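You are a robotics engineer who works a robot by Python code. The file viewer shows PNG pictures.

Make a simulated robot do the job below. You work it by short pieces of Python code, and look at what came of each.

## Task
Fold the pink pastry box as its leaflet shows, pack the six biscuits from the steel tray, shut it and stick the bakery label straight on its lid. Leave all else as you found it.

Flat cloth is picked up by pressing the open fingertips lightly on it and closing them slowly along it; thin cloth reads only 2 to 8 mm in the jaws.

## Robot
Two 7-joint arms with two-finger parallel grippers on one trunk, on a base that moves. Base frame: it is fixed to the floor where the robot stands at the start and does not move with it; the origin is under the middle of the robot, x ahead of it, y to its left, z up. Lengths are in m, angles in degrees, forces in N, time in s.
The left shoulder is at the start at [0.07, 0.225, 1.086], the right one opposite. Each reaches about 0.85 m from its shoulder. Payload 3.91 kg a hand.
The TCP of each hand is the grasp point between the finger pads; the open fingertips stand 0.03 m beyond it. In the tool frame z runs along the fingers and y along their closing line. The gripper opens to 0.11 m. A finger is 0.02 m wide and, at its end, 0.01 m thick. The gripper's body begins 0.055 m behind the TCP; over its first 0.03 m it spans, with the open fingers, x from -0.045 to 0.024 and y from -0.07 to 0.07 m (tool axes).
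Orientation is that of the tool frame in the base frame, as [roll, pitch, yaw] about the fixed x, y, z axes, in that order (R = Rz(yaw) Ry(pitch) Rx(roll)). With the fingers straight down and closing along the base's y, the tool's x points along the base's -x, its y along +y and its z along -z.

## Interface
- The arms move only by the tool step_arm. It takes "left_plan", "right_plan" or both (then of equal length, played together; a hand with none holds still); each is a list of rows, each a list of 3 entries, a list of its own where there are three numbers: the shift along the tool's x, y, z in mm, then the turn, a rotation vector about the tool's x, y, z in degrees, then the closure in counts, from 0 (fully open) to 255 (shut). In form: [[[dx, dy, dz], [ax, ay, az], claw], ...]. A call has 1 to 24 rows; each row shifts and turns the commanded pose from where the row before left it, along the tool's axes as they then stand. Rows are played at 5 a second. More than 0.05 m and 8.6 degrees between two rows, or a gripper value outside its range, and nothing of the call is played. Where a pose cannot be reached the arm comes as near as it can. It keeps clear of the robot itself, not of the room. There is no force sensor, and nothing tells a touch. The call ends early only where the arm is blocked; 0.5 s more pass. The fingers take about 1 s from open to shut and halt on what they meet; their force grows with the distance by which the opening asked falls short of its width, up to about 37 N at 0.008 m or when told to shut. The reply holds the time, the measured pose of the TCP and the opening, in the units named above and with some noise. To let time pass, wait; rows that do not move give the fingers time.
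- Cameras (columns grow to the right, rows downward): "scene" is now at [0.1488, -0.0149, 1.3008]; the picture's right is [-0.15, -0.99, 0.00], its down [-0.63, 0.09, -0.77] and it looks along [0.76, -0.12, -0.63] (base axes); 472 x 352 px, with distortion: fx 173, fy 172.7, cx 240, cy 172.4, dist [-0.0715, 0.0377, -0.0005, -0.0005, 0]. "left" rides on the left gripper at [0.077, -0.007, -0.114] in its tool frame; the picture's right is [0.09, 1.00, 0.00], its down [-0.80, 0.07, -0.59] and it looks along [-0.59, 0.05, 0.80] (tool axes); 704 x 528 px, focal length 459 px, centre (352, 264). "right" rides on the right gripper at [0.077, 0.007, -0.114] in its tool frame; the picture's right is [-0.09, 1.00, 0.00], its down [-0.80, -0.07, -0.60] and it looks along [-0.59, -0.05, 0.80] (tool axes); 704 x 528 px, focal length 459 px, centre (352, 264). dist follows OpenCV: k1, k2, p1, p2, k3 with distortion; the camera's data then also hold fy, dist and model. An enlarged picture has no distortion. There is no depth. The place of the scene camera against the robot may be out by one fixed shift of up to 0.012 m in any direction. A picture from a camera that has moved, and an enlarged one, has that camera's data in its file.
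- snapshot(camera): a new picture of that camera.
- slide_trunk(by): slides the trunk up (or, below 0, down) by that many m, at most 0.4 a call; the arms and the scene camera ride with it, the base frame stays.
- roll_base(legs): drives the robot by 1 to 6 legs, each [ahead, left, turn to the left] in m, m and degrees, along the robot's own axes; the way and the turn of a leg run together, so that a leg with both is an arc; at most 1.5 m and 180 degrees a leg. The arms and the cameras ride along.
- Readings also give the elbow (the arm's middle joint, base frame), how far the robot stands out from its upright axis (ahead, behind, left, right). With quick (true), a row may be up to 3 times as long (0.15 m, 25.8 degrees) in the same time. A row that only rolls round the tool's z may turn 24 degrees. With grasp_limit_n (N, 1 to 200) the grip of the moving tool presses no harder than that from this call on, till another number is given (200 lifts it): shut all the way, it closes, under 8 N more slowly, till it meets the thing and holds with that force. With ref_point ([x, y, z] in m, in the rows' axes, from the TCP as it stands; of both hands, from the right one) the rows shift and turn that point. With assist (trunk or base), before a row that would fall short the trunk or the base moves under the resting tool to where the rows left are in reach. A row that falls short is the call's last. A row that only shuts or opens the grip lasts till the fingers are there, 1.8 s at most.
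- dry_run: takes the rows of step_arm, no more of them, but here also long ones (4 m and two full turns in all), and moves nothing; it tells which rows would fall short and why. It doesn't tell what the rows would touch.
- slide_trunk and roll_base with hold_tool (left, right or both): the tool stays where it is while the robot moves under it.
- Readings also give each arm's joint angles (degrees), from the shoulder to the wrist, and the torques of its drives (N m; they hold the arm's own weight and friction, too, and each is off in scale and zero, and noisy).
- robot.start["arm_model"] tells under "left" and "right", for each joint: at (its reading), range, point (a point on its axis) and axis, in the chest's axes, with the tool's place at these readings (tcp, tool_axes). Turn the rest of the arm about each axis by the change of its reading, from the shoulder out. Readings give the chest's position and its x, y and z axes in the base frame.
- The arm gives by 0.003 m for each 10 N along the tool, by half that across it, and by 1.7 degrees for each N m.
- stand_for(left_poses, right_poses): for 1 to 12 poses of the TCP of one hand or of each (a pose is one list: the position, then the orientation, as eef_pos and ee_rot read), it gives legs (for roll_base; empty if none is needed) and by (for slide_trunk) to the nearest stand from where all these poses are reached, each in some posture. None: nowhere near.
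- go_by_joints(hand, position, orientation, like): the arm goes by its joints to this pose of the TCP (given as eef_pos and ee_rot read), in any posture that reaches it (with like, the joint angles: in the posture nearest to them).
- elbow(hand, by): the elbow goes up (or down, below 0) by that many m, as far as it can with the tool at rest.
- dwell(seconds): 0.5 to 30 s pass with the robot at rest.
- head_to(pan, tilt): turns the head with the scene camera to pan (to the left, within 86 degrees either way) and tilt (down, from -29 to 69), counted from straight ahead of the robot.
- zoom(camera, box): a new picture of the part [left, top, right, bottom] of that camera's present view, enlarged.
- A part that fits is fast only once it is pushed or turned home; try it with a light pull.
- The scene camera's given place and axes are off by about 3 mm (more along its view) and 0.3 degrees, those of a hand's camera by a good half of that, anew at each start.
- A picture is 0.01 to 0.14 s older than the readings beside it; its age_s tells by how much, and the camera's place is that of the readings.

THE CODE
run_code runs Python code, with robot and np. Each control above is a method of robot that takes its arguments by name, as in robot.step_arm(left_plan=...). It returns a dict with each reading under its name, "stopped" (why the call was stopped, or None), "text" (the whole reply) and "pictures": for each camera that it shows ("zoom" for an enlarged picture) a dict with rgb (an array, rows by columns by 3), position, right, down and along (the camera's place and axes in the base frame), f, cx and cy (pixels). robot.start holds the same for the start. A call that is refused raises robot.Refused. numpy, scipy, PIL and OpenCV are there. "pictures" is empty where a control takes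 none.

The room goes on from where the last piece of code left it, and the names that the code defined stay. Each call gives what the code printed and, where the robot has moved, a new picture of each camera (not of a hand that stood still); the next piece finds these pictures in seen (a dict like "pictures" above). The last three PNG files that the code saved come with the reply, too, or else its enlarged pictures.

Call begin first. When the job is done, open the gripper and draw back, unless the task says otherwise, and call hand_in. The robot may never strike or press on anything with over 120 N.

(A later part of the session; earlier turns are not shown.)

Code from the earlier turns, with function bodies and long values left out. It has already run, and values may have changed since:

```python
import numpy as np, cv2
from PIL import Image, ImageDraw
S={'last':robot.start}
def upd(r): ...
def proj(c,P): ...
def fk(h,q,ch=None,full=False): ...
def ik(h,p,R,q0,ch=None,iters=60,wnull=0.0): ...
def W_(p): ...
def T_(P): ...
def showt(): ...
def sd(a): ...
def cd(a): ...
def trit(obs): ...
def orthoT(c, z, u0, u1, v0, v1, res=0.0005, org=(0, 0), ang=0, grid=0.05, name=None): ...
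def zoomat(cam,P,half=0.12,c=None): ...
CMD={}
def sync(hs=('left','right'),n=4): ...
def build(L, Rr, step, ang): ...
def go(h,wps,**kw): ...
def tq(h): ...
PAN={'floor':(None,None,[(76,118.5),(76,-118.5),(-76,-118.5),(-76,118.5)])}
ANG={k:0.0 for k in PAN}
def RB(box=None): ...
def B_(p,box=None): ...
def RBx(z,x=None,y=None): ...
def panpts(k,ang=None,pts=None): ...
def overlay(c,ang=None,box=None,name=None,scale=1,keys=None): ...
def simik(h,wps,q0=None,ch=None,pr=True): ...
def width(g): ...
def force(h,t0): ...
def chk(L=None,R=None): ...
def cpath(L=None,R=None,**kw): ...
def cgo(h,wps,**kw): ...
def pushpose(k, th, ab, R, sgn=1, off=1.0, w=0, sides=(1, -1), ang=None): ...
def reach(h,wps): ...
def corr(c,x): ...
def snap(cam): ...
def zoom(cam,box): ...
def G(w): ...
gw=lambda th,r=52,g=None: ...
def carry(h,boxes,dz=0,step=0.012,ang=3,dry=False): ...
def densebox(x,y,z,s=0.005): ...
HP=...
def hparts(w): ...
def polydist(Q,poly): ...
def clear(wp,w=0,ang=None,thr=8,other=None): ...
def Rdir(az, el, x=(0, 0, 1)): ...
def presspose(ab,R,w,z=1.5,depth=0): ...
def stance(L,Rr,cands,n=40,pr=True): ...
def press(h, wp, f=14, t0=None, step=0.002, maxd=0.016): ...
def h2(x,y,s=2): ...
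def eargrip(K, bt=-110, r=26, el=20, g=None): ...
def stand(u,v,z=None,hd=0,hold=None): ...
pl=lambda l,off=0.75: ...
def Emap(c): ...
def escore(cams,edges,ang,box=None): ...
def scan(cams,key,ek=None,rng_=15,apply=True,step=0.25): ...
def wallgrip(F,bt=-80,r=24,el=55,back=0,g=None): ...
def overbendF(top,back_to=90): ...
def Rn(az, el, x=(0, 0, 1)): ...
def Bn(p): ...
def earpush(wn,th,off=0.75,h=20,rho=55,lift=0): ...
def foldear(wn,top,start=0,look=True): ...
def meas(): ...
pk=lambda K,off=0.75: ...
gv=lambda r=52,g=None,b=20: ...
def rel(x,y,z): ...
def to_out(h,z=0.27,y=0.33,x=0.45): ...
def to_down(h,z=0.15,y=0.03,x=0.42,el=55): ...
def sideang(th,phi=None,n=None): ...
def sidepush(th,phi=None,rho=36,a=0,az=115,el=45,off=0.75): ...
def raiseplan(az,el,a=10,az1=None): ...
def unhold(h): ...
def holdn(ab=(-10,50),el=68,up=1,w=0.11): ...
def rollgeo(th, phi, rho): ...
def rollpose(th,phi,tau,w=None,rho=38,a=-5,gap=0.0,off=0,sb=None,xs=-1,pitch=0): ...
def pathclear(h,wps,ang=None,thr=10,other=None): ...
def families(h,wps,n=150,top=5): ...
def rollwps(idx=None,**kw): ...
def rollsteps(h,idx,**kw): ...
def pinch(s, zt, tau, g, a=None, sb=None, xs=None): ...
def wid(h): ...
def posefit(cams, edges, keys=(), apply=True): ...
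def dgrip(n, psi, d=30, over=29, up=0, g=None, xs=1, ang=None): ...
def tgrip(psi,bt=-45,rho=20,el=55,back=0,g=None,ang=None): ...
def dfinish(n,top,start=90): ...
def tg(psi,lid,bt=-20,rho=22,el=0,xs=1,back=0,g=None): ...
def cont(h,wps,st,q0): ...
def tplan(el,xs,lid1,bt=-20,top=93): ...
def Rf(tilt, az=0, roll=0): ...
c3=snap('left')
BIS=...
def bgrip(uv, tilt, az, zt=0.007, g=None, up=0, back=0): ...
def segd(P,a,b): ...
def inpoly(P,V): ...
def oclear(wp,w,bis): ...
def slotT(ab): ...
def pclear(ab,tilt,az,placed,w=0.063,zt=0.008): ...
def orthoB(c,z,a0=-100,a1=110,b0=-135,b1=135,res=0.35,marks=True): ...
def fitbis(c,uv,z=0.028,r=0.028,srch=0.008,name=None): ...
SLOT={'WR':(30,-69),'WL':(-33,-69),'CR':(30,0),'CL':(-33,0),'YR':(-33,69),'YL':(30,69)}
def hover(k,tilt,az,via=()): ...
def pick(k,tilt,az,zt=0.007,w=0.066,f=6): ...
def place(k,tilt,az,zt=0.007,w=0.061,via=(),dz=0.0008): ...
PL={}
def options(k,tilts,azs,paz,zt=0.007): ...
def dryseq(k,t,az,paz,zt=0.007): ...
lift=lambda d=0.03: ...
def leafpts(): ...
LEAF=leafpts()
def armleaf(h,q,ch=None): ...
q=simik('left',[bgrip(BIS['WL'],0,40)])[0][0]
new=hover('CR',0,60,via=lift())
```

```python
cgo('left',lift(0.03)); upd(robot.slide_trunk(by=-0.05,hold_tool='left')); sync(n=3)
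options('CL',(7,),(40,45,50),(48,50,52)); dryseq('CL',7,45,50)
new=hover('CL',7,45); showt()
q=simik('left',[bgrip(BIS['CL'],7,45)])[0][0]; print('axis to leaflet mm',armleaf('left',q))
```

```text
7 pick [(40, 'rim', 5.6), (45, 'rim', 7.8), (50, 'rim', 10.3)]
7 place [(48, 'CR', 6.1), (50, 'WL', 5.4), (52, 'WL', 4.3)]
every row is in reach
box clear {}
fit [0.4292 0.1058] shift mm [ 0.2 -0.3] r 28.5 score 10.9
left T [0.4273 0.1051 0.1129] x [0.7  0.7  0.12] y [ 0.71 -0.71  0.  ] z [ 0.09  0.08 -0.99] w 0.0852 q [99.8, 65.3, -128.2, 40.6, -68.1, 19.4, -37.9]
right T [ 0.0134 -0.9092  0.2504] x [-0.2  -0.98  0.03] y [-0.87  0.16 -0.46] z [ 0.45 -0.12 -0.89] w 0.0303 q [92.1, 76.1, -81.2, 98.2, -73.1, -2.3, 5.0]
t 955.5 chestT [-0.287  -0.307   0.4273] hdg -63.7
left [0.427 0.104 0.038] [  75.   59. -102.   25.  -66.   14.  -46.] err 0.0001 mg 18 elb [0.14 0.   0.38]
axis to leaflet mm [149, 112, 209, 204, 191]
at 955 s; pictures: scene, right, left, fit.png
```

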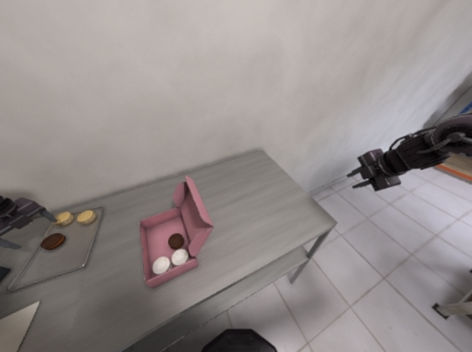

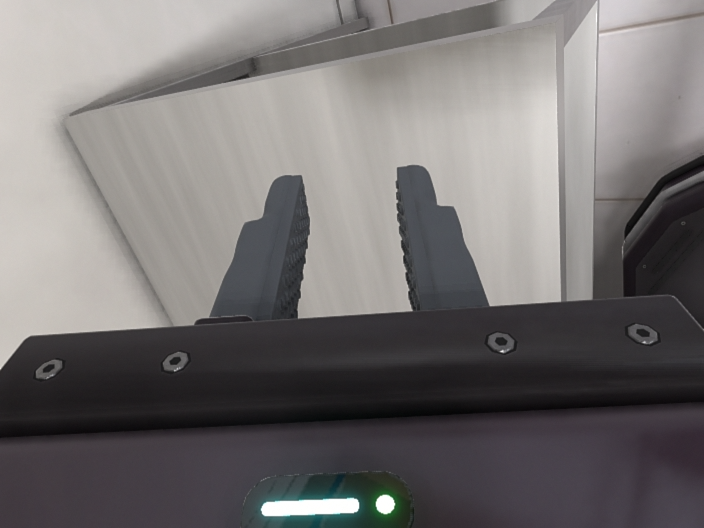

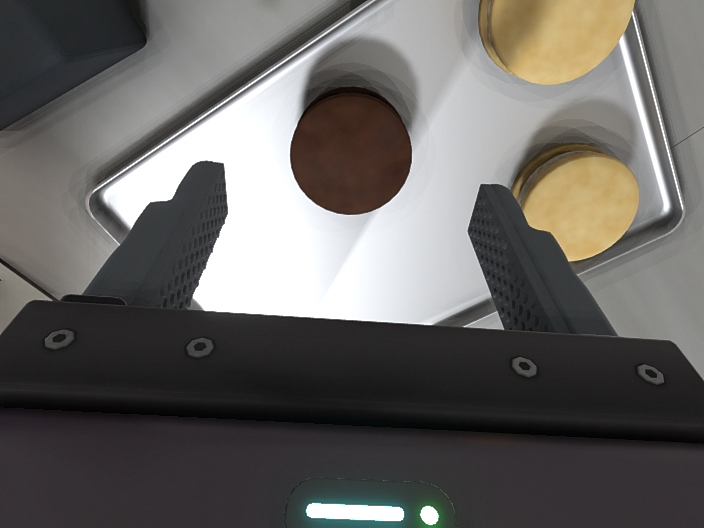

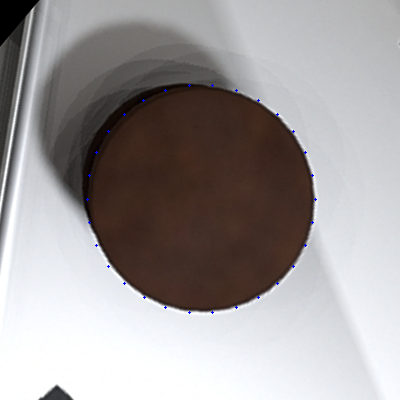

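```python
BIS['CL']=(0.429,0.1055)
pick('CL',7,45); place('CL',7,48,via=[bgrip((0.32,-0.08),7,45,up=0.11)])
options('YR',(15,20),(30,40,50),(30,40,50,55,60))
for t in (15,20): dryseq('YR',t,42,50)
```

```text
width 55.6 55.6
clear {}
held 55.6
open 60.3
fit [ 0.2184 -0.243 ] shift mm [-0.3  0.5] r 27.5 score 9.9
in box at [-33.5  -0.3]
15 pick [(30, 'rim', 2.3), (40, 'rim', 4.7), (50, 'rim', 5.5)]
15 place [(30, 'f-:F', 3.4), (40, 'f-:F', 6.1), (50, 'CL', 4.8), (55, 'CL', 2.3), (60, 'CL', 0.3)]
20 pick [(30, 'rim', 2.1), (40, 'rim', 4.8), (50, 'rim', 6.4)]
20 place [(30, 'f-:F', 3.6), (40, 'f-:F', 6.3), (50, 'CL', 3.6), (55, 'CL', 1.4), (60, 'CL', 0.0)]
every row is in reach
every row is in reach
at 977 s; pictures: scene, left, fit.png
```

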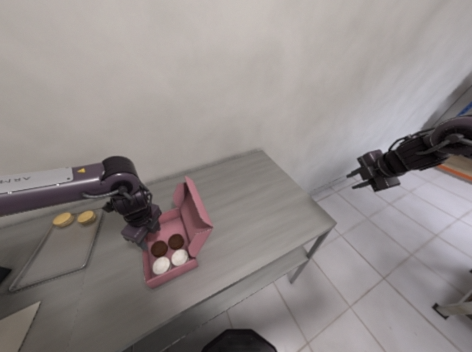

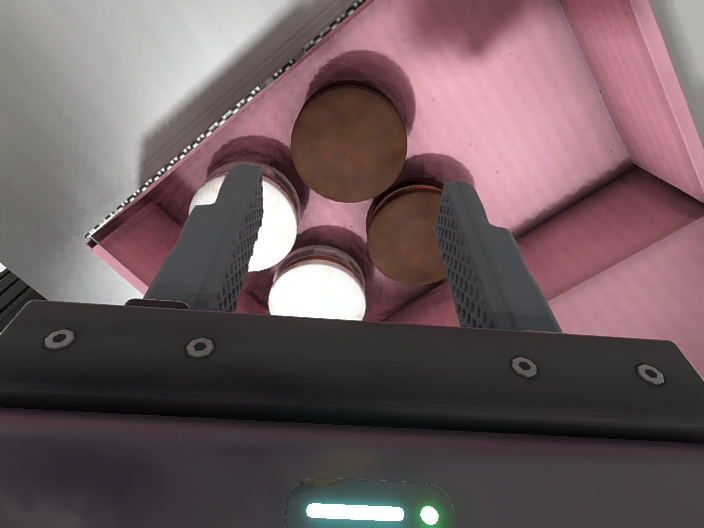

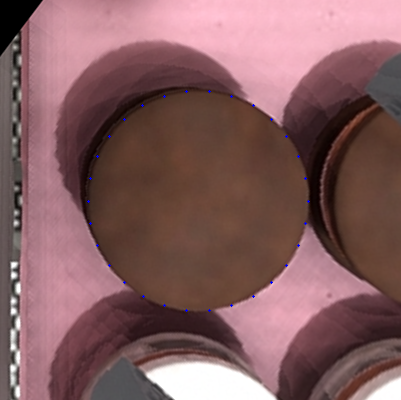

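```python
PL2={**PL,'YR':(-34.5,69.5)}
for ab in ((30,69),(32,71)):
  for t in (22,28): print(ab,t,[(az,)+pclear(ab,t,az,PL2,w=0.061,zt=0.013) for az in (-30,-36,-42,-48)])
SLOT['YR']=(-34,69)
new=hover('YR',18,45,via=lift())
c=snap('left'); fitbis(c,BIS['YL'],name='fit2.png')
```

```text
(30, 69) 22 [(-30, 'YR', 0.0), (-36, 'YR', 0.0), (-42, 'YR', 2.3), (-48, 'YR', 5.6)]
(30, 69) 28 [(-30, 'YR', 0.0), (-36, 'YR', 0.0), (-42, 'YR', 1.1), (-48, 'YR', 4.6)]
(32, 71) 22 [(-30, 'YR', 0.0), (-36, 'YR', 1.6), (-42, 'YR', 4.5), (-48, 'f-:iL', 5.1)]
(32, 71) 28 [(-30, 'YR', 0.0), (-36, 'YR', 0.9), (-42, 'YR', 3.5), (-48, 'f-:iL', 5.3)]
box clear {}
fit [0.4962 0.0134] shift mm [-1.2  0.3] r 28.0 score 11.0
fit [0.53   0.0944] shift mm [-1. -3.] r 27.5 score 4.2
at 983 s; pictures: scene, left, fit.png, fit2.png
```

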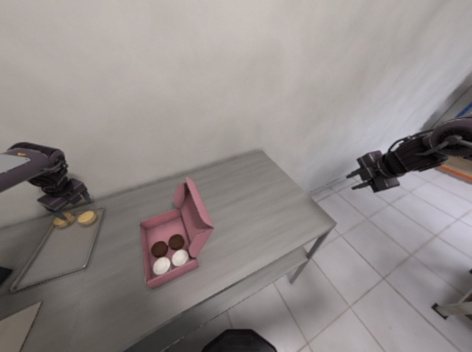

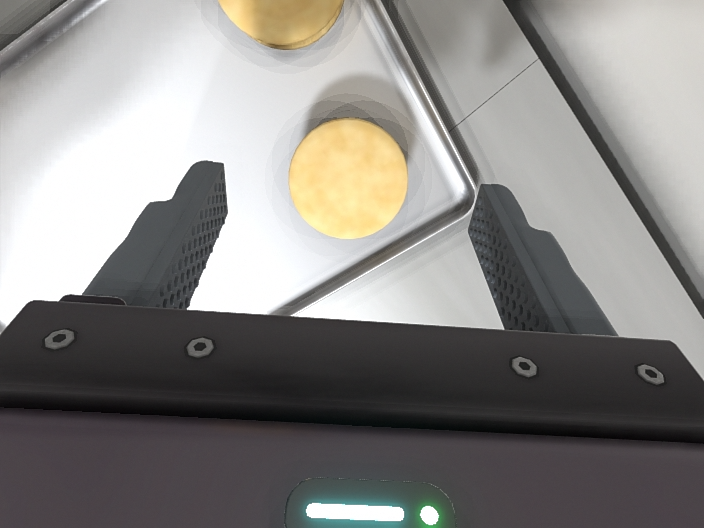

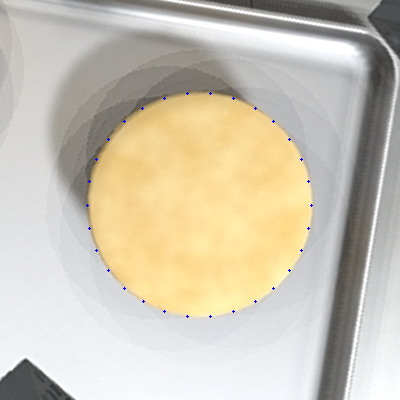

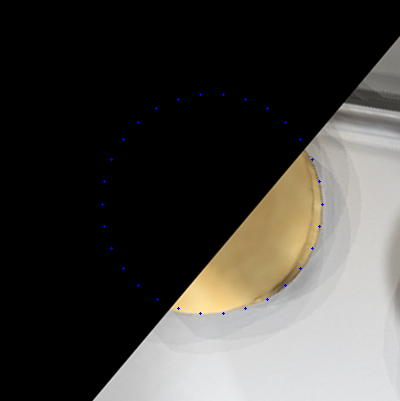

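```python
BIS['YR']=new
print(pclear(SLOT['YR'],18,42,PL,w=0.061))
pick('YR',18,45); place('YR',18,42,via=[bgrip((0.38,-0.10),18,45,up=0.11)])
SLOT['YL']=(31,70)
for zt in (0.007,0.012): options('YL',(24,28),(0,10,20,30),(-44,-48,-52),zt=zt)
for t in (24,28): dryseq('YL',t,20,-48,zt=0.012)
```

```text
('f-:F', 5.9)
width 55.1 55.1
clear {'f-:F': 5.9}
held 55.1
open 61.5
fit [ 0.2892 -0.2416] shift mm [1.5 1.3] r 27.5 score 11.8
in box at [-35.3  70.5]
24 pick [(0, 'rim', 0.0), (10, 'rim', 0.0), (20, 'rim', 0.1), (30, 'rim', 0.1)]
24 place [(-44, 'YR', 2.1), (-48, 'YR', 4.4), (-52, 'CR', 3.3)]
28 pick [(0, 'rim', 0.0), (10, 'rim', 0.0), (20, 'rim', 0.7), (30, 'rim', 0.7)]
28 place [(-44, 'YR', 1.0), (-48, 'YR', 3.4), (-52, 'CR', 2.3)]
24 pick [(0, 'rim', 1.0), (10, 'rim', 1.0), (20, 'rim', 2.7), (30, 'rim', 5.1)]
24 place [(-44, 'YR', 4.1), (-48, 'f-:iL', 6.2), (-52, 'f-:iL', 4.9)]
28 pick [(0, 'rim', 1.0), (10, 'rim', 1.0), (20, 'rim', 2.6), (30, 'rim', 5.3)]
28 place [(-44, 'YR', 3.4), (-48, 'YR', 5.6), (-52, 'CR', 4.6)]
every row is in reach
every row is in reach
at 1002 s; pictures: scene, left, fit.png
```

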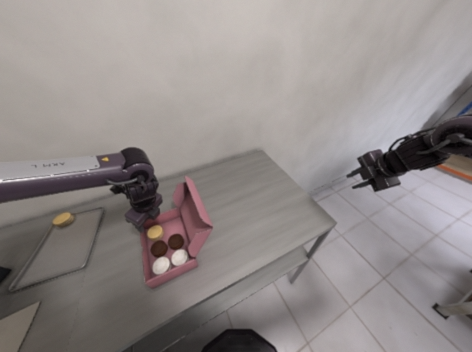

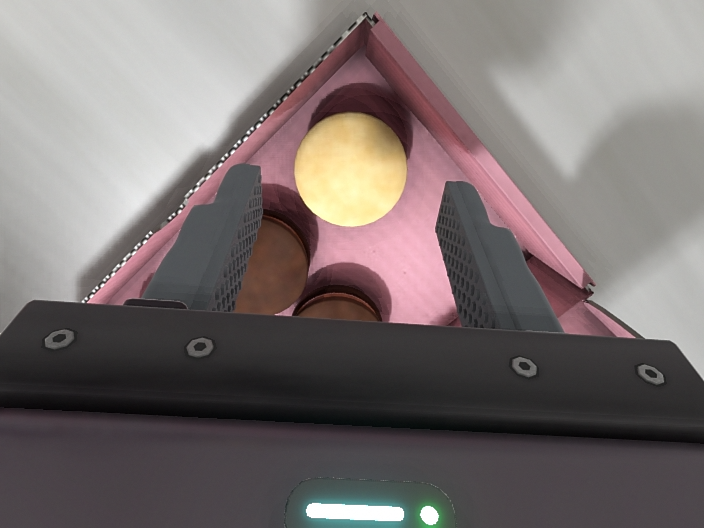

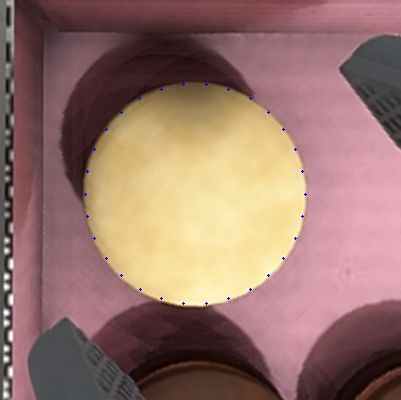

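```python
dryseq('YL',24,30,-48,zt=0.011)
new=hover('YL',24,30,via=lift()); showt()
cy=snap('left'); z=zoomat('left',W_([*BIS['YL'],0.02]),0.05)
for zz in (0.028,0.032,0.036): print(zz,[np.round(fitbis(c,BIS['YL'],z=zz),4) for c in (cy,c3)])
```

```text
every row is in reach
box clear {}
fit [0.5302 0.0964] shift mm [-0.8 -1. ] r 28.0 score 12.1
left T [0.5276 0.0931 0.1116] x [0.79 0.46 0.41] y [ 0.5  -0.87 -0.  ] z [ 0.35  0.21 -0.91] w 0.0851 q [86.3, 52.2, -120.1, 20.6, -53.4, 15.6, -50.8]
right T [ 0.0134 -0.909   0.25  ] x [-0.2  -0.98  0.03] y [-0.87  0.16 -0.46] z [ 0.45 -0.12 -0.89] w 0.0303 q [92.5, 76.2, -81.6, 98.3, -73.1, -2.3, 5.1]
t 1006.1 chestT [-0.2874 -0.308   0.4261] hdg -63.7
fit [0.5302 0.0964] shift mm [-0.8 -1. ] r 28.0 score 12.1
fit [0.5318 0.0982] shift mm [0.8 0.8] r 28.0 score 10.8
0.028 [array([0.5302, 0.0964]), array([0.5318, 0.0982])]
fit [0.5308 0.0966] shift mm [-0.2 -0.8] r 27.5 score 12.1
fit [0.5298 0.0969] shift mm [-1.2 -0.5] r 27.5 score 10.8
0.032 [array([0.5308, 0.0966]), array([0.5298, 0.0969])]
fit [0.5315 0.0972] shift mm [ 0.5 -0.3] r 27.5 score 9.8
fit [0.528  0.0956] shift mm [-3.  -1.8] r 27.5 score 10.9
0.036 [array([0.5315, 0.0972]), array([0.528 , 0.0956])]
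at 1006 s; pictures: scene, left, fit.png
```

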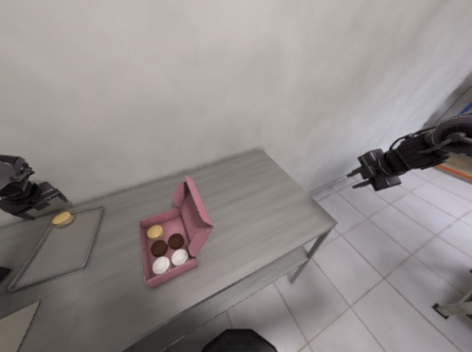

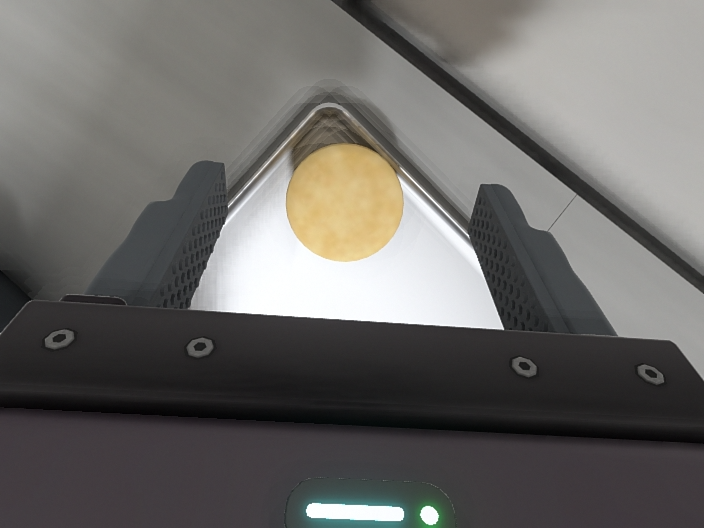

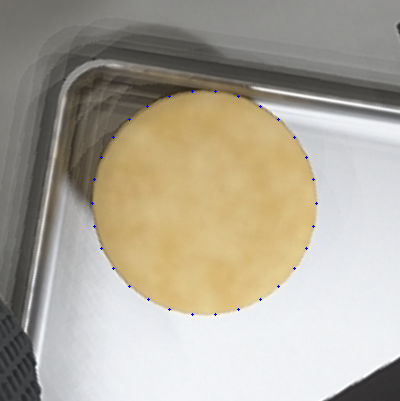

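```python
BIS['YL']=(0.5303,0.0967)
chk(L=[bgrip(BIS['YL'],24,30,zt=0.012)])
pick('YL',24,30,zt=0.012,w=0.065)
cgo('left',[bgrip((0.38,-0.08),24,0,zt=0.012,up=0.11)],step=0.02); upd(robot.dwell(seconds=0.5))
p,R=CMD['left']; z=zoomat('scene',p+R.apply([0,0,0.02]),0.06)
c=snap('left'); ctr=T_(p+R.apply([0,0,0.0235])); print(ctr)
for zz in (0.026,0.029,0.032): fitbis(c,ctr[:2],z=0.11+zz,name='fit.png')
```

```text
width 55.3 55.3
[ 0.38   -0.08    0.1325]
fit [ 0.3775 -0.0797] shift mm [-2.5  0.3] r 28.0 score 11.0
fit [ 0.3778 -0.0797] shift mm [-2.2  0.3] r 27.5 score 11.0
fit [ 0.3783 -0.0795] shift mm [-1.7  0.5] r 27.5 score 10.1
at 1020 s; pictures: scene, left, fit.png
```

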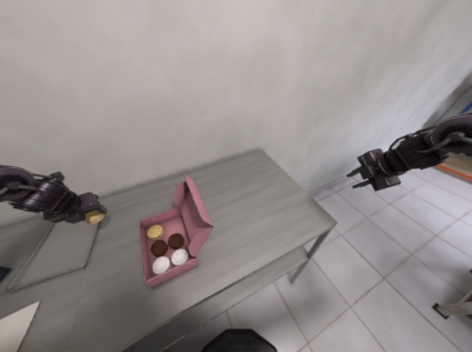

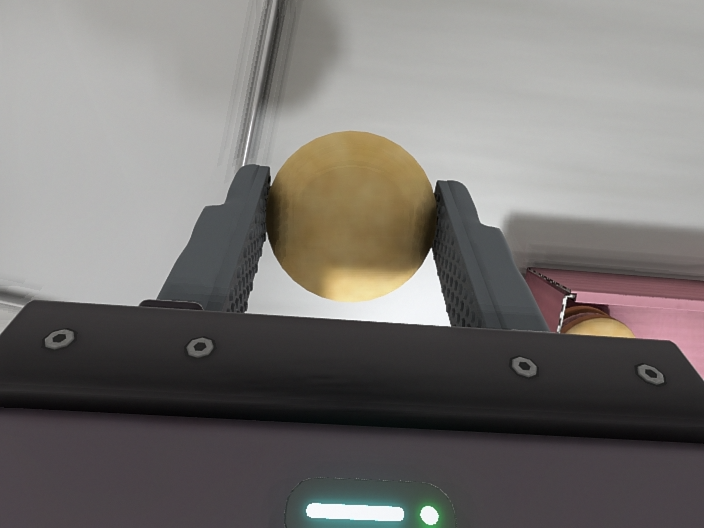

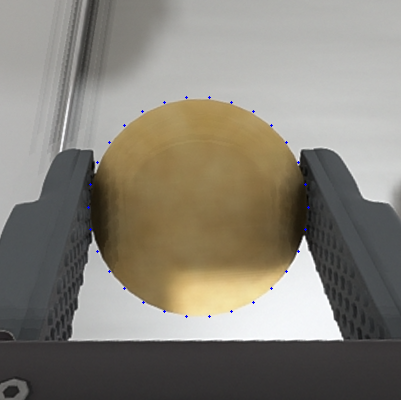

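View /tmp

```text
4.0K	/tmp
```

```python
im=cv2.resize(z['rgb'],None,fx=2,fy=2,interpolation=cv2.INTER_CUBIC)
for zz in (0.112,0.139):
    th=np.radians(np.arange(0,360,10)); P=np.array([W_([0.378+0.028*np.cos(t),-0.0797+0.028*np.sin(t),zz]) for t in th])
    for x,y in proj(z,P)*2+0.5: cv2.circle(im,(int(x),int(y)),1,(0,0,255),-1)
Image.fromarray(im).save('o1.png')
```

```text
at 1020 s; pictures: o1.png
```

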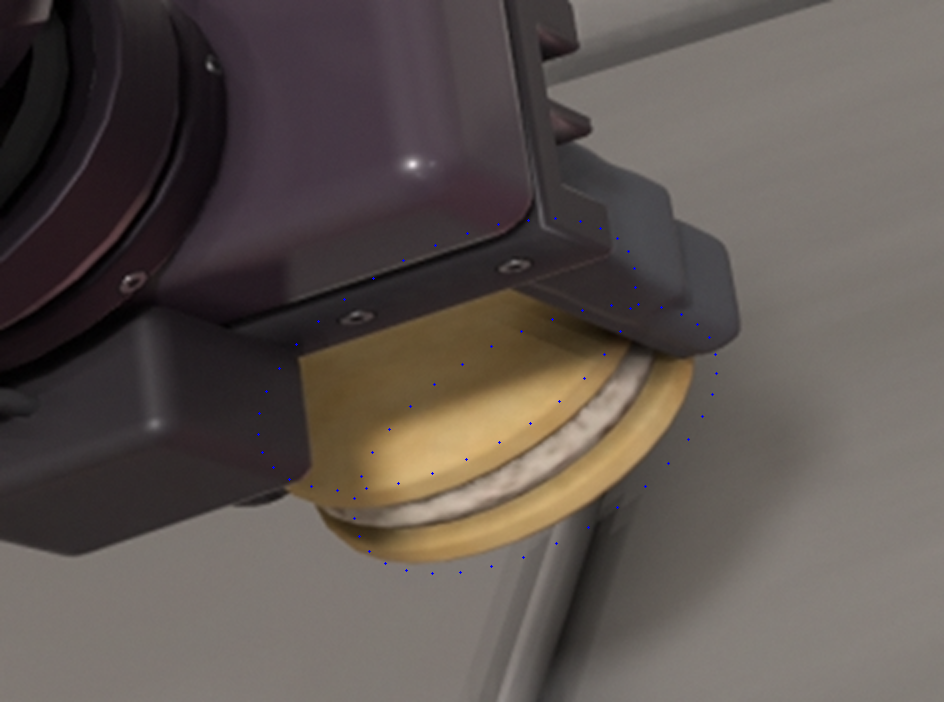

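```python
print([(az,)+pclear(SLOT['YL'],19,az,PL,w=0.061,zt=0.0115) for az in (-42,-45,-48)])
place('YL',19,-46,zt=0.0107)
cgo('left',[(W_([0.24,-0.235,0.21]),Rf(30,-25),G(0.11))]); upd(robot.dwell(seconds=0.5))
z=zoomat('scene',B_([20,0,40]),0.17); showt()
```

```text
[(-42, 'YR', 3.4), (-45, 'YR', 5.3), (-48, 'f-:iL', 6.0)]
clear {}
held 55.3
open 60.9
fit [ 0.2868 -0.3046] shift mm [-1.5  3.2] r 28.0 score 11.8
in box at [27.8 68.5]
left T [ 0.2393 -0.2348  0.2091] x [ 0.78 -0.37  0.5 ] y [-0.42 -0.91 -0.  ] z [ 0.46 -0.21 -0.86] w 0.1096 q [115.9, 84.3, -112.6, 133.7, -71.2, -19.7, -41.2]
right T [ 0.0127 -0.9093  0.25  ] x [-0.2  -0.98  0.03] y [-0.87  0.16 -0.46] z [ 0.45 -0.12 -0.89] w 0.0303 q [92.2, 76.0, -81.2, 98.0, -73.3, -2.3, 5.0]
t 1032.4 chestT [-0.2893 -0.3074  0.4262] hdg -63.7
at 1032 s; pictures: scene, left, fit.png
```

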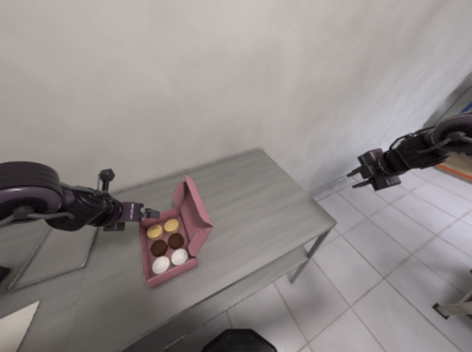

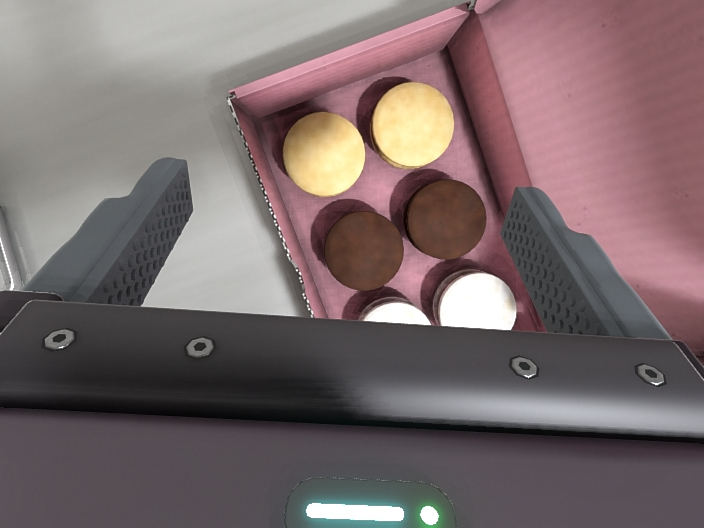

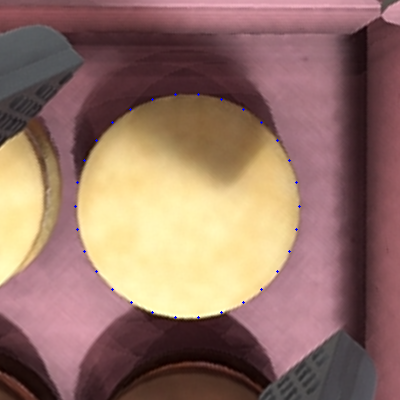

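```python
from scipy.spatial import cKDTree
LT=cKDTree(LEAF)
def leafcheck(wps,h='left'):
    hs,rows,poses=build(wps if h=='left' else None,wps if h=='right' else None,0.03,10); q=np.array(S['last'][h+'_joint angles'],float); ma=999; mh=999
    for p,R,g in poses[h]:
        q,e=ik(h,p,R,q,None,wnull=0.1); ma=min(ma,min(armleaf(h,q)))
        P=T_(np.vstack([R.apply(Q)+p for Q in hparts(width(g)).values()])); mh=min(mh,LT.query(P[::3])[0].min()*1000)
    return dict(arm_axis=ma,hand=round(mh),q=q.round(0))
upd(robot.slide_trunk(by=0.08,hold_tool='left')); sync(n=3)
wps=[(W_([0.36,-0.05,0.24]),Rf(30,10),None),(W_([0.42,0.16,0.23]),Rf(25,50),None),(W_([0.41,0.23,0.22]),Rf(25,60),None)]
print(leafcheck(wps)); print(go('left',wps,dry=True)['text'][:300])
```

```text
{'arm_axis': 178, 'hand': 113, 'q': array([ 64.,  79., -65.,  42., -69., -21., -45.])}
every row is in reach
at 1036 s; pictures: scene, right
```

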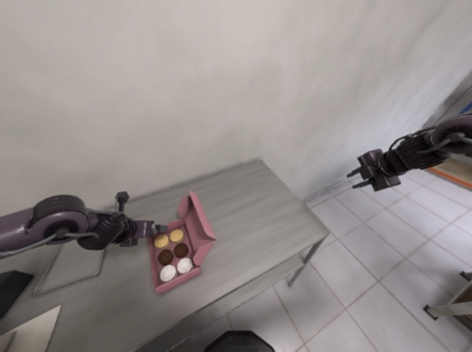

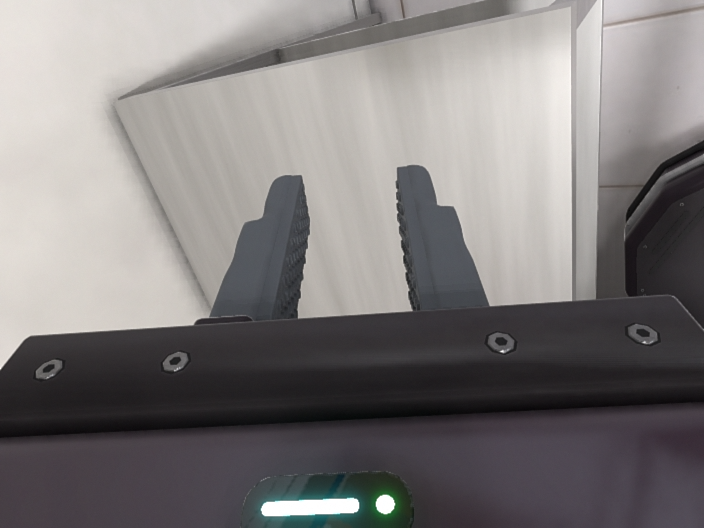

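```python
cgo('left',wps[:2]); 
w2=[(W_([0.37,0.15,0.19]),Rf(48,72),None)]; print(leafcheck(w2))
cgo('left',wps[2:]); upd(robot.dwell(seconds=0.6)); d1=snap('left'); Image.fromarray(d1['rgb']).save('o1.png')
lc=leafcheck(w2); print(lc)
if lc['arm_axis']>90 and lc['hand']>40 and reach('left',w2):
    cgo('left',w2); upd(robot.dwell(seconds=0.6)); d2=snap('left')
showt()
```

```text
{'arm_axis': 152, 'hand': 85, 'q': array([ 67.,  80., -86.,  73., -74., -46.,   5.])}
{'arm_axis': 152, 'hand': 85, 'q': array([ 67.,  80., -85.,  73., -74., -47.,   5.])}
left T [0.3727 0.1491 0.1886] x [0.21 0.63 0.74] y [ 0.95 -0.31 -0.  ] z [ 0.23  0.71 -0.67] w 0.1096 q [89.0, 78.5, -113.4, 73.6, -72.5, -41.3, 8.0]
right T [ 0.0129 -0.9079  0.33  ] x [-0.2  -0.98  0.03] y [-0.87  0.16 -0.46] z [ 0.45 -0.12 -0.89] w 0.0303 q [91.5, 76.3, -81.5, 98.3, -72.3, -2.5, 4.9]
t 1044.0 chestT [-0.2885 -0.3071  0.5127] hdg -63.7
at 1044 s; pictures: scene, left, o1.png
```

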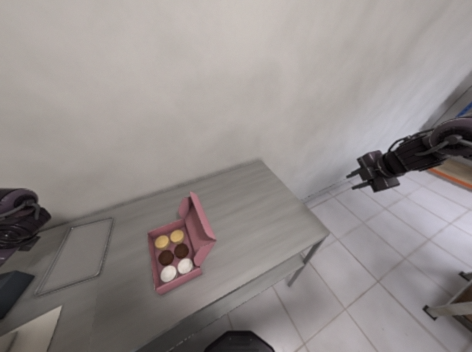

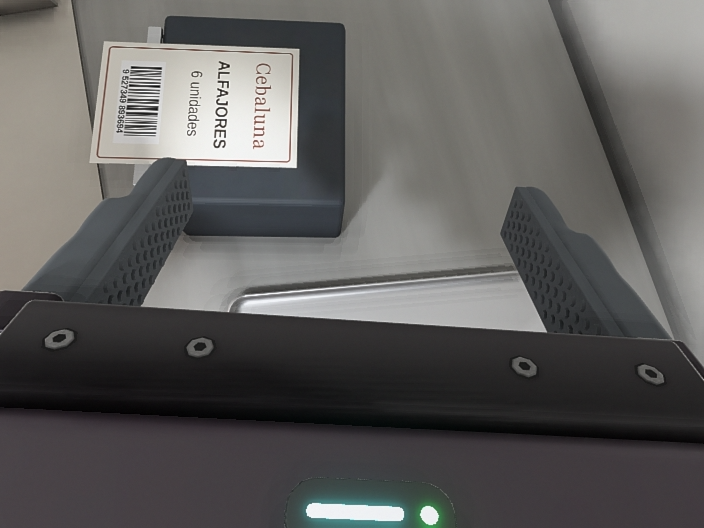

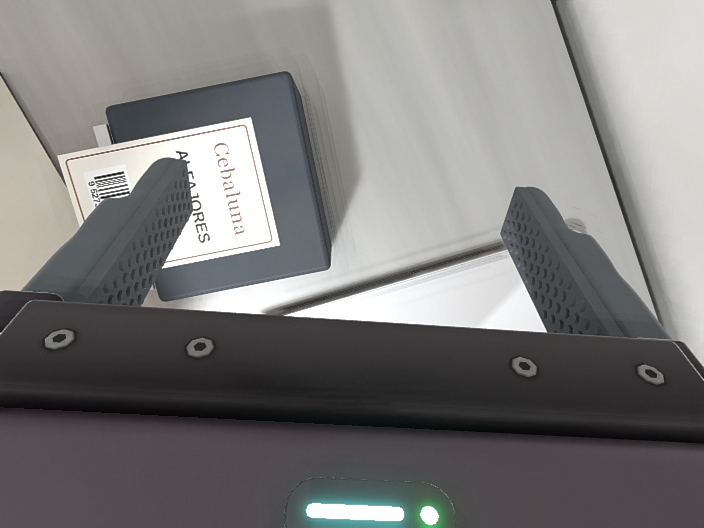

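```python
for n,o in dict(TL=[(d1,251,117),(d2,299,48)],TR=[(d1,279,246),(d2,296,168)],BL=[(d1,58,156),(d2,104,41)],plateL=[(d1,93,126),(d2,148,27)],dFL=[(d1,290,72),(d2,345,24)],dNL=[(d1,107,107),(d2,166,16)]).items():
    P,e=trit(o); print(n,P.round(4),e)
zA=zoom('left',[60,0,360,225])
Image.fromarray(np.hstack([orthoT(c,0.083,0.18,0.46,0.16,0.38,res=0.0004) for c in (d1,d2)])).save('o1.png')
Image.fromarray(np.hstack([orthoT(c,0.0,0.10,0.46,0.06,0.42,res=0.0006) for c in (d1,d2)])).save('o2.png')
Image.fromarray(zA['rgb']).save('o3.png')
```

```text
TL [0.3863 0.3013 0.0747] [0.0004, 0.0004]
TR [0.3663 0.2264 0.0751] [0.0001, 0.0001]
BL [0.2753 0.3297 0.0754] [0.0001, 0.0001]
plateL [0.301  0.3365 0.0721] [0.0002, 0.0002]
dFL [0.4184 0.3143 0.0713] [0.0001, 0.0001]
dNL [0.3129 0.3428 0.0706] [0.0006, 0.0006]
at 1044 s; pictures: o1.png, o2.png, o3.png
```

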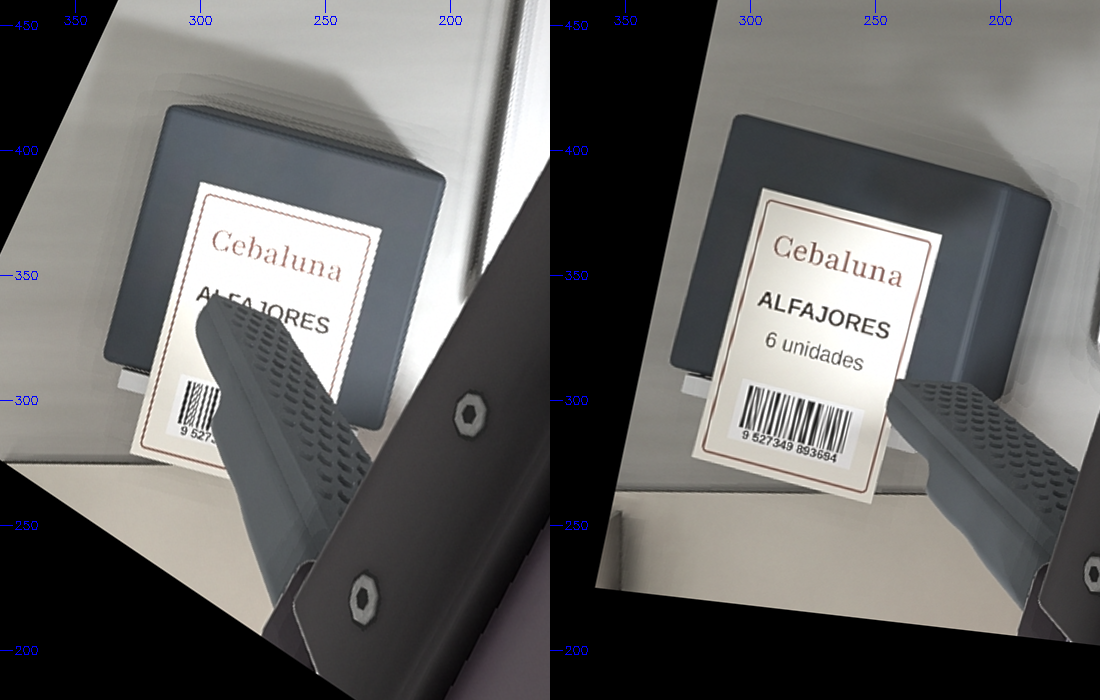

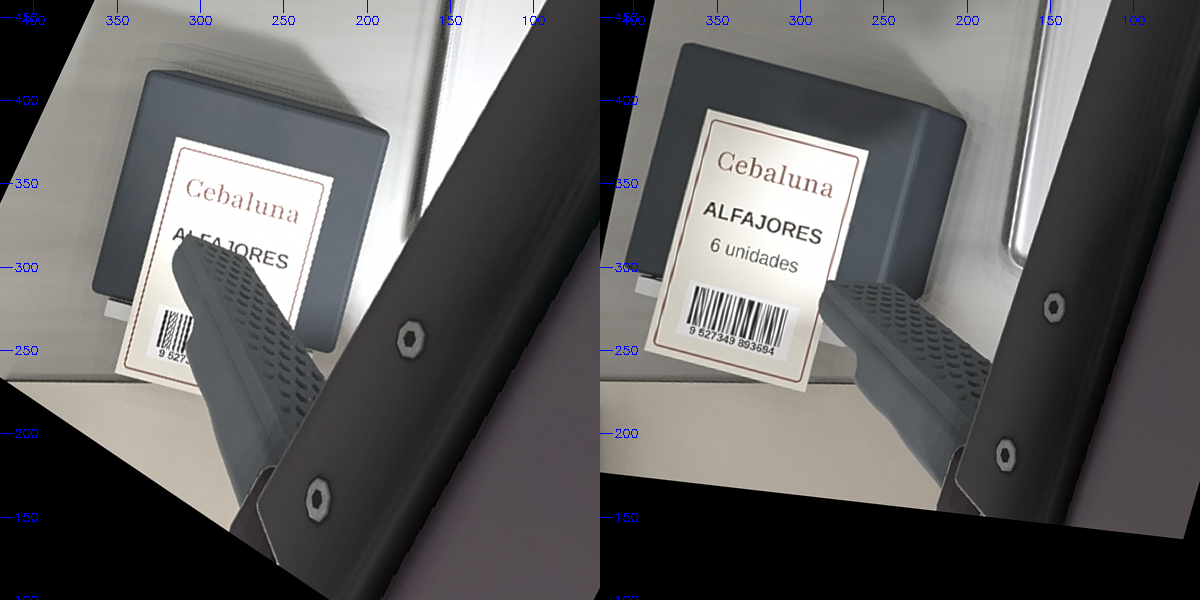

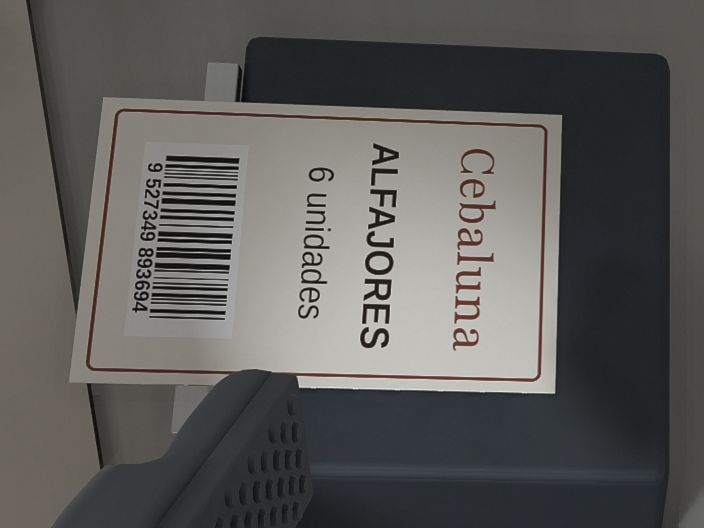

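```python
LAB=dict(TL=np.array([0.3863,0.3013,0.075]),TR=np.array([0.3663,0.2264,0.075]),BL=np.array([0.2753,0.3297,0.075]))
wps=[(W_([0.38,0.05,0.23]),Rf(35,35),None),(W_([0.28,-0.12,0.22]),Rf(25,-30),None)]
print(leafcheck(wps),pathclear('left',wps,thr=30)); cgo('left',wps)
stand(-0.31,-0.34,z=0.52,hd=0,hold='left'); showt(); r=S['last']; print(T_(r['left_elbow']),T_(r['right_elbow']))
print({k:(v.min(0).round(3),v.max(0).round(3)) for k,v in HP.items()})
print(PAN['F'][2])
```

```text
{'arm_axis': 151, 'hand': 85, 'q': array([ 49., 100., -64., 119., -50.,  -9., -74.])} {}
left T [ 0.2838 -0.1251  0.2187] x [ 0.78 -0.46  0.42] y [-0.51 -0.86 -0.  ] z [ 0.36 -0.21 -0.91] w 0.1096 q [96.0, 50.0, -110.6, 92.6, -49.4, -2.3, -77.9]
right T [ 0.2382 -0.7369  0.3433] x [ 0.28 -0.96  0.03] y [-0.85 -0.26 -0.46] z [ 0.45  0.11 -0.89] w 0.0303 q [90.6, 76.4, -80.6, 98.6, -72.4, -2.8, 4.9]
t 1056.6 chestT [-0.3049 -0.3424  0.5264] hdg -36.1
[-0.0337  0.1009  0.5389] [-0.1531 -0.8546  0.5327]
{'body': (array([-0.046, -0.06 , -0.115]), array([ 0.032,  0.06 , -0.055])), 'cam': (array([ 0.04 , -0.025, -0.15 ]), array([ 0.105,  0.025, -0.102])), 'wrist': (array([-0.052, -0.052, -0.25 ]), array([ 0.052,  0.052, -0.117]))}
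[(-76, 116), (-133, 116), (-133, 10), (-123, 5), (-123, -5), (-133, -10), (-133, -116), (-76, -116)]
at 1057 s; pictures: scene, right, left
```

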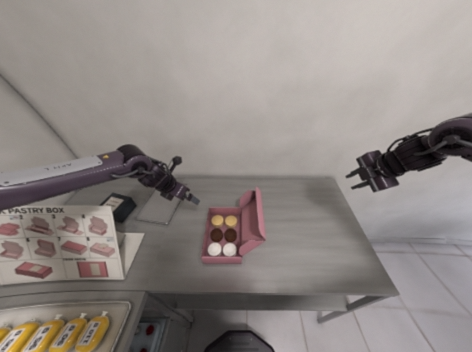

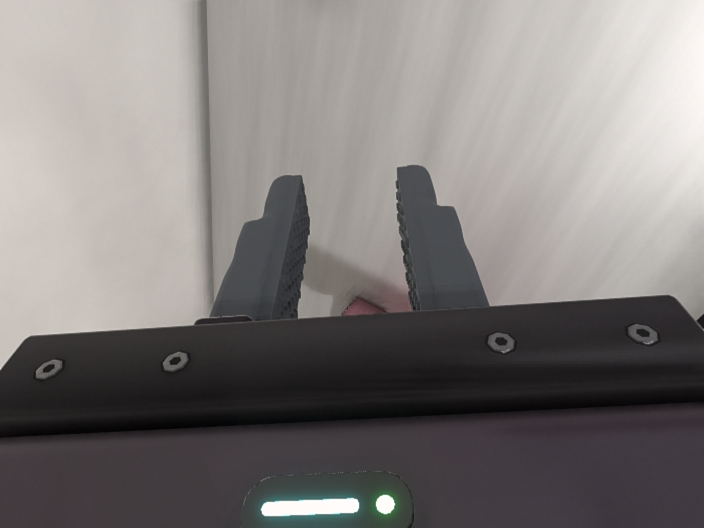

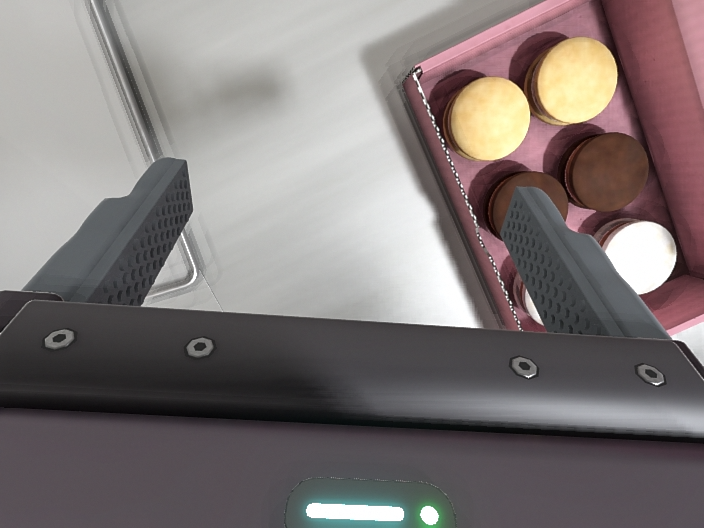

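```python
c=snap('left'); overlay(c,name='ov1.png',scale=1.3)
RS=Rdir(0,52,x=(0,0,1))
stopL=pushpose('F',87,(-76-30,0),RS,sgn=1,off=1.3,w=0.07); stopL=(stopL[0],stopL[1],G(0.07))
preL=(stopL[0]+RB().apply([-0.03,0,0.05]),RS,G(0.07))
print('L',go('left',[preL,stopL],dry=True)['text'][:200],pathclear('left',[preL,stopL],thr=8))
def lidpush(th,s=125,el=50,off=1.0,K=None,w=0.06):
    K=K or (85 if th>110 else 88); A={**ANG,'K':K}; R=Rdir(180,el,x=(0,0,1))
    p=pushpose('lid',180-th-K,(133+s,0),R,sgn=1,off=off,w=w,ang=A); return (p[0],R,G(w))
for el in (35,45,55):
    ths=[122,105,90,75,60,45]; wR=[lidpush(122,el=el,off=25)]+[lidpush(t,el=el) for t in ths]
    pre=(wR[0][0]+[0,0,0.06]+RB().apply([0.06,0,0]),wR[0][1],G(0.06))
    print(el,go('right',[pre]+wR,dry=True)['text'][:200])
    print([clear(lidpush(t,el=el),0.06,{**ANG,'K':88,'lid':92-t},thr=8,other=(stopL,0.07)) for t in (122,90,45)])
print(clear(stopL,0.07,{**ANG,'K':88,'lid':47},thr=40))
```

```text
L every row is in reach {'f+:F': 0.4, 'f-:F': 0.4}
35 every row is in reach
[{'f+:lid': 2.9, 'f-:lid': 2.9, 'hands': 236.0}, {'f+:lid': 0.2, 'f-:lid': 0.2, 'hands': 165.0}, {'f+:lid': 0.2, 'f+:tuck': 4.8, 'f-:lid': 0.2, 'f-:tuck': 4.8, 'hands': 71.0}]
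45 every row is in reach
[{'f+:lid': 2.8, 'f+:tuck': 7.6, 'f-:lid': 2.8, 'f-:tuck': 7.6, 'hands': 235.0}, {'f+:lid': 0.3, 'f-:lid': 0.2, 'hands': 165.0}, {'f+:lid': 0.2, 'f-:lid': 0.2, 'hands': 80.0}]
55 every row is in reach
[{'f+:lid': 2.8, 'f+:tuck': 4.0, 'f-:lid': 2.8, 'f-:tuck': 4.0, 'hands': 235.0}, {'f+:lid': 0.3, 'f-:lid': 0.2, 'hands': 165.0}, {'f+:lid': 0.2, 'f-:lid': 0.2, 'hands': 89.0}]
{'f+:table': 18.6, 'f+:floor': 24.9, 'f+:F': 0.4, 'f-:table': 18.6, 'f-:floor': 24.9, 'f-:F': 0.4}
at 1057 s; pictures: scene, ov1.png
```

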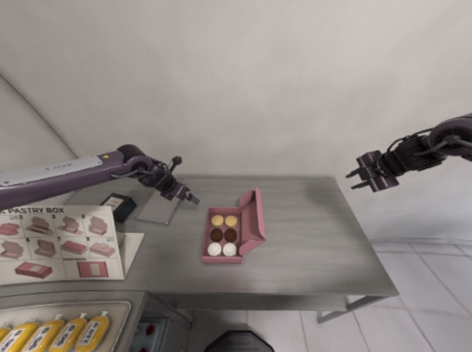

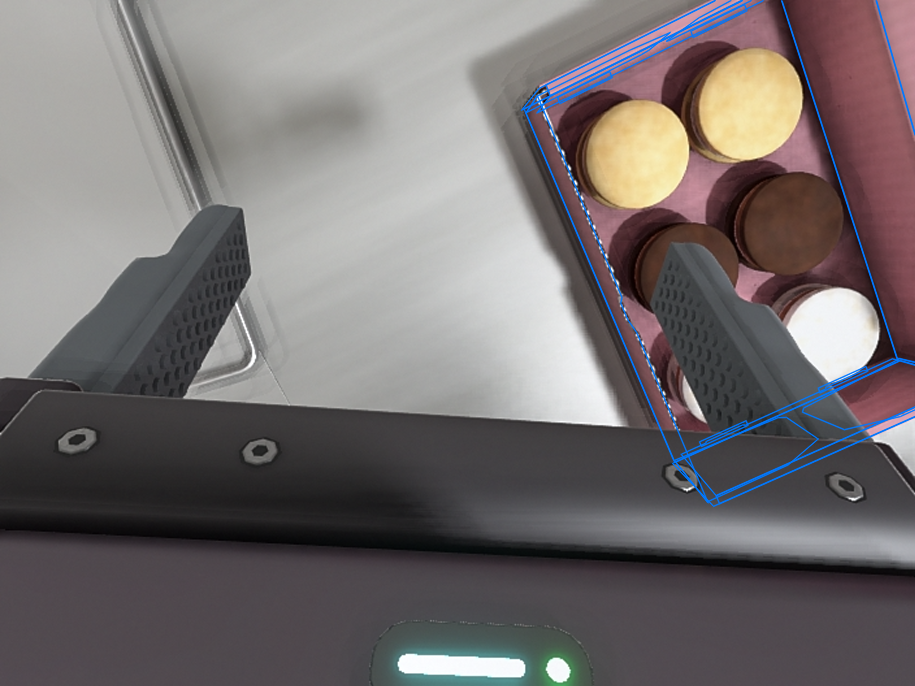

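```python
def Rv(lean): return RBx([sd(lean),0,-cd(lean)],x=[0,1,0])
KC=89
def AA(th,psi): return {**ANG,'K':KC,'lid':180-KC-th,'tuck':psi}
def vb(th,psi,lean,d=36,w=0.062,off=0.75,b=0):
    p=pushpose('tuck',psi,(281+d,b),Rv(lean),sgn=1,off=off,w=w,sides=(-1,),ang=AA(th,psi)); return (p[0],p[1],G(w))
def tipE(th,psi): return panpts('tuck',AA(th,psi),[(333,0)])[0].round(1)[[0,2]]
PB=[(66,61,0),(56,64.5,0),(47,69,0),(41,75,0),(37,83,2),(33,92,5),(28,99,7),(24,101,9),(21,101,11),(18,100,13),(15.5,98,16)]
RK=Rdir(180,45,x=(0,0,1)); stopR=pushpose('K',KC,(76+42,0),RK,sgn=1,off=1.0,w=0.08); stopR=(stopR[0],RK,G(0.08))
for th,psi,ln in PB: print(th,psi,'tip',tipE(th,psi),clear(vb(th,psi,ln),0.062,AA(th,psi),thr=14,other=(stopR,0.08)))
print('R',go('right',[(stopR[0]+RB().apply([0.06,0,0.12]),RK,None),stopR],dry=True)['text'][:200])
w0=vb(*PB[0]); print('L',go('left',[(w0[0]+[0,0,0.04],w0[1],None)]+[vb(*p) for p in PB],dry=True)['text'][:300])
```

```text
66 61 tip [-35.  197.7] {'f-:tuck': 0.0, 'hands': 46.0}
56 64.5 tip [-57.2 173. ] {'f-:tuck': 0.0, 'hands': 70.0}
47 69 tip [-72.2 146.8] {'f+:lid': 11.3, 'f-:tuck': 0.0, 'hands': 79.0}
41 75 tip [-77.8 126. ] {'f+:lid': 5.3, 'f-:tuck': 0.0, 'hands': 80.0}
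37 83 tip [-77.3 109.7] {'f+:lid': 2.6, 'f-:tuck': -0.0, 'hands': 83.0}
33 92 tip [-73.9  94. ] {'f+:lid': 1.4, 'f-:tuck': -0.0, 'hands': 87.0}
28 99 tip [-70.6  78.3] {'f+:lid': -0.6, 'f-:tuck': -0.0, 'hands': 92.0}
24 101 tip [-69.9  67.5] {'f+:lid': 0.3, 'f-:lid': 13.5, 'f-:tuck': -0.0, 'hands': 97.0}
21 101 tip [-70.2  59.8] {'f+:lid': -0.7, 'f-:lid': 12.9, 'f-:tuck': 0.0, 'hands': 96.0}
18 100 tip [-71.   52.2] {'f+:lid': 0.3, 'f-:F': 9.3, 'f-:lid': 12.9, 'f-:tuck': -0.0, 'hands': 95.0}
15.5 98 tip [-72.4  46. ] {'f+:lid': -0.0, 'f-:F': 2.5, 'f-:tuck': 0.0, 'hands': 96.0}
R every row is in reach
L every row is in reach
at 1057 s; pictures: scene
```

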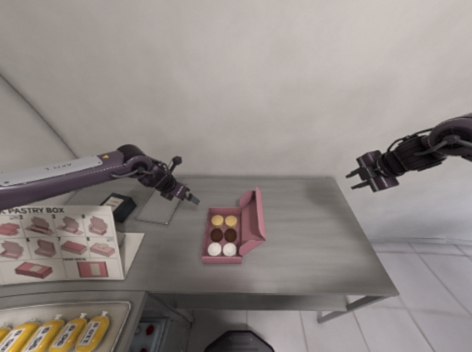

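```python
el=45
w0=lidpush(122,el=el,off=22); pre=(w0[0]+[0,0,0.05]+RB().apply([0.07,0,0]),w0[1],G(0.06))
print(pathclear('right',[pre,w0],thr=15))
cpath(L=[preL],R=[pre]); cpath(L=[stopL],R=[w0],step=0.012); tL=tq('left'); tR=tq('right')
cgo('right',[lidpush(t,el=el) for t in (122,114,106,98,90)],step=0.01); upd(robot.dwell(seconds=0.5))
print('R',force('right',tR),'L',force('left',tL))
A=AA(90,61); z=zoomat('scene',B_([20,0,90]),0.17); overlay(z,A,name='ov1.png',scale=1.6); c=snap('left'); overlay(c,A,name='ov2.png',scale=1.2)
```

```text
{}
R [-1.3 -2.3  0.6] L [ 1.4 -0.7 -2.8]
at 1069 s; pictures: scene, right, left, ov1.png, ov2.png
```

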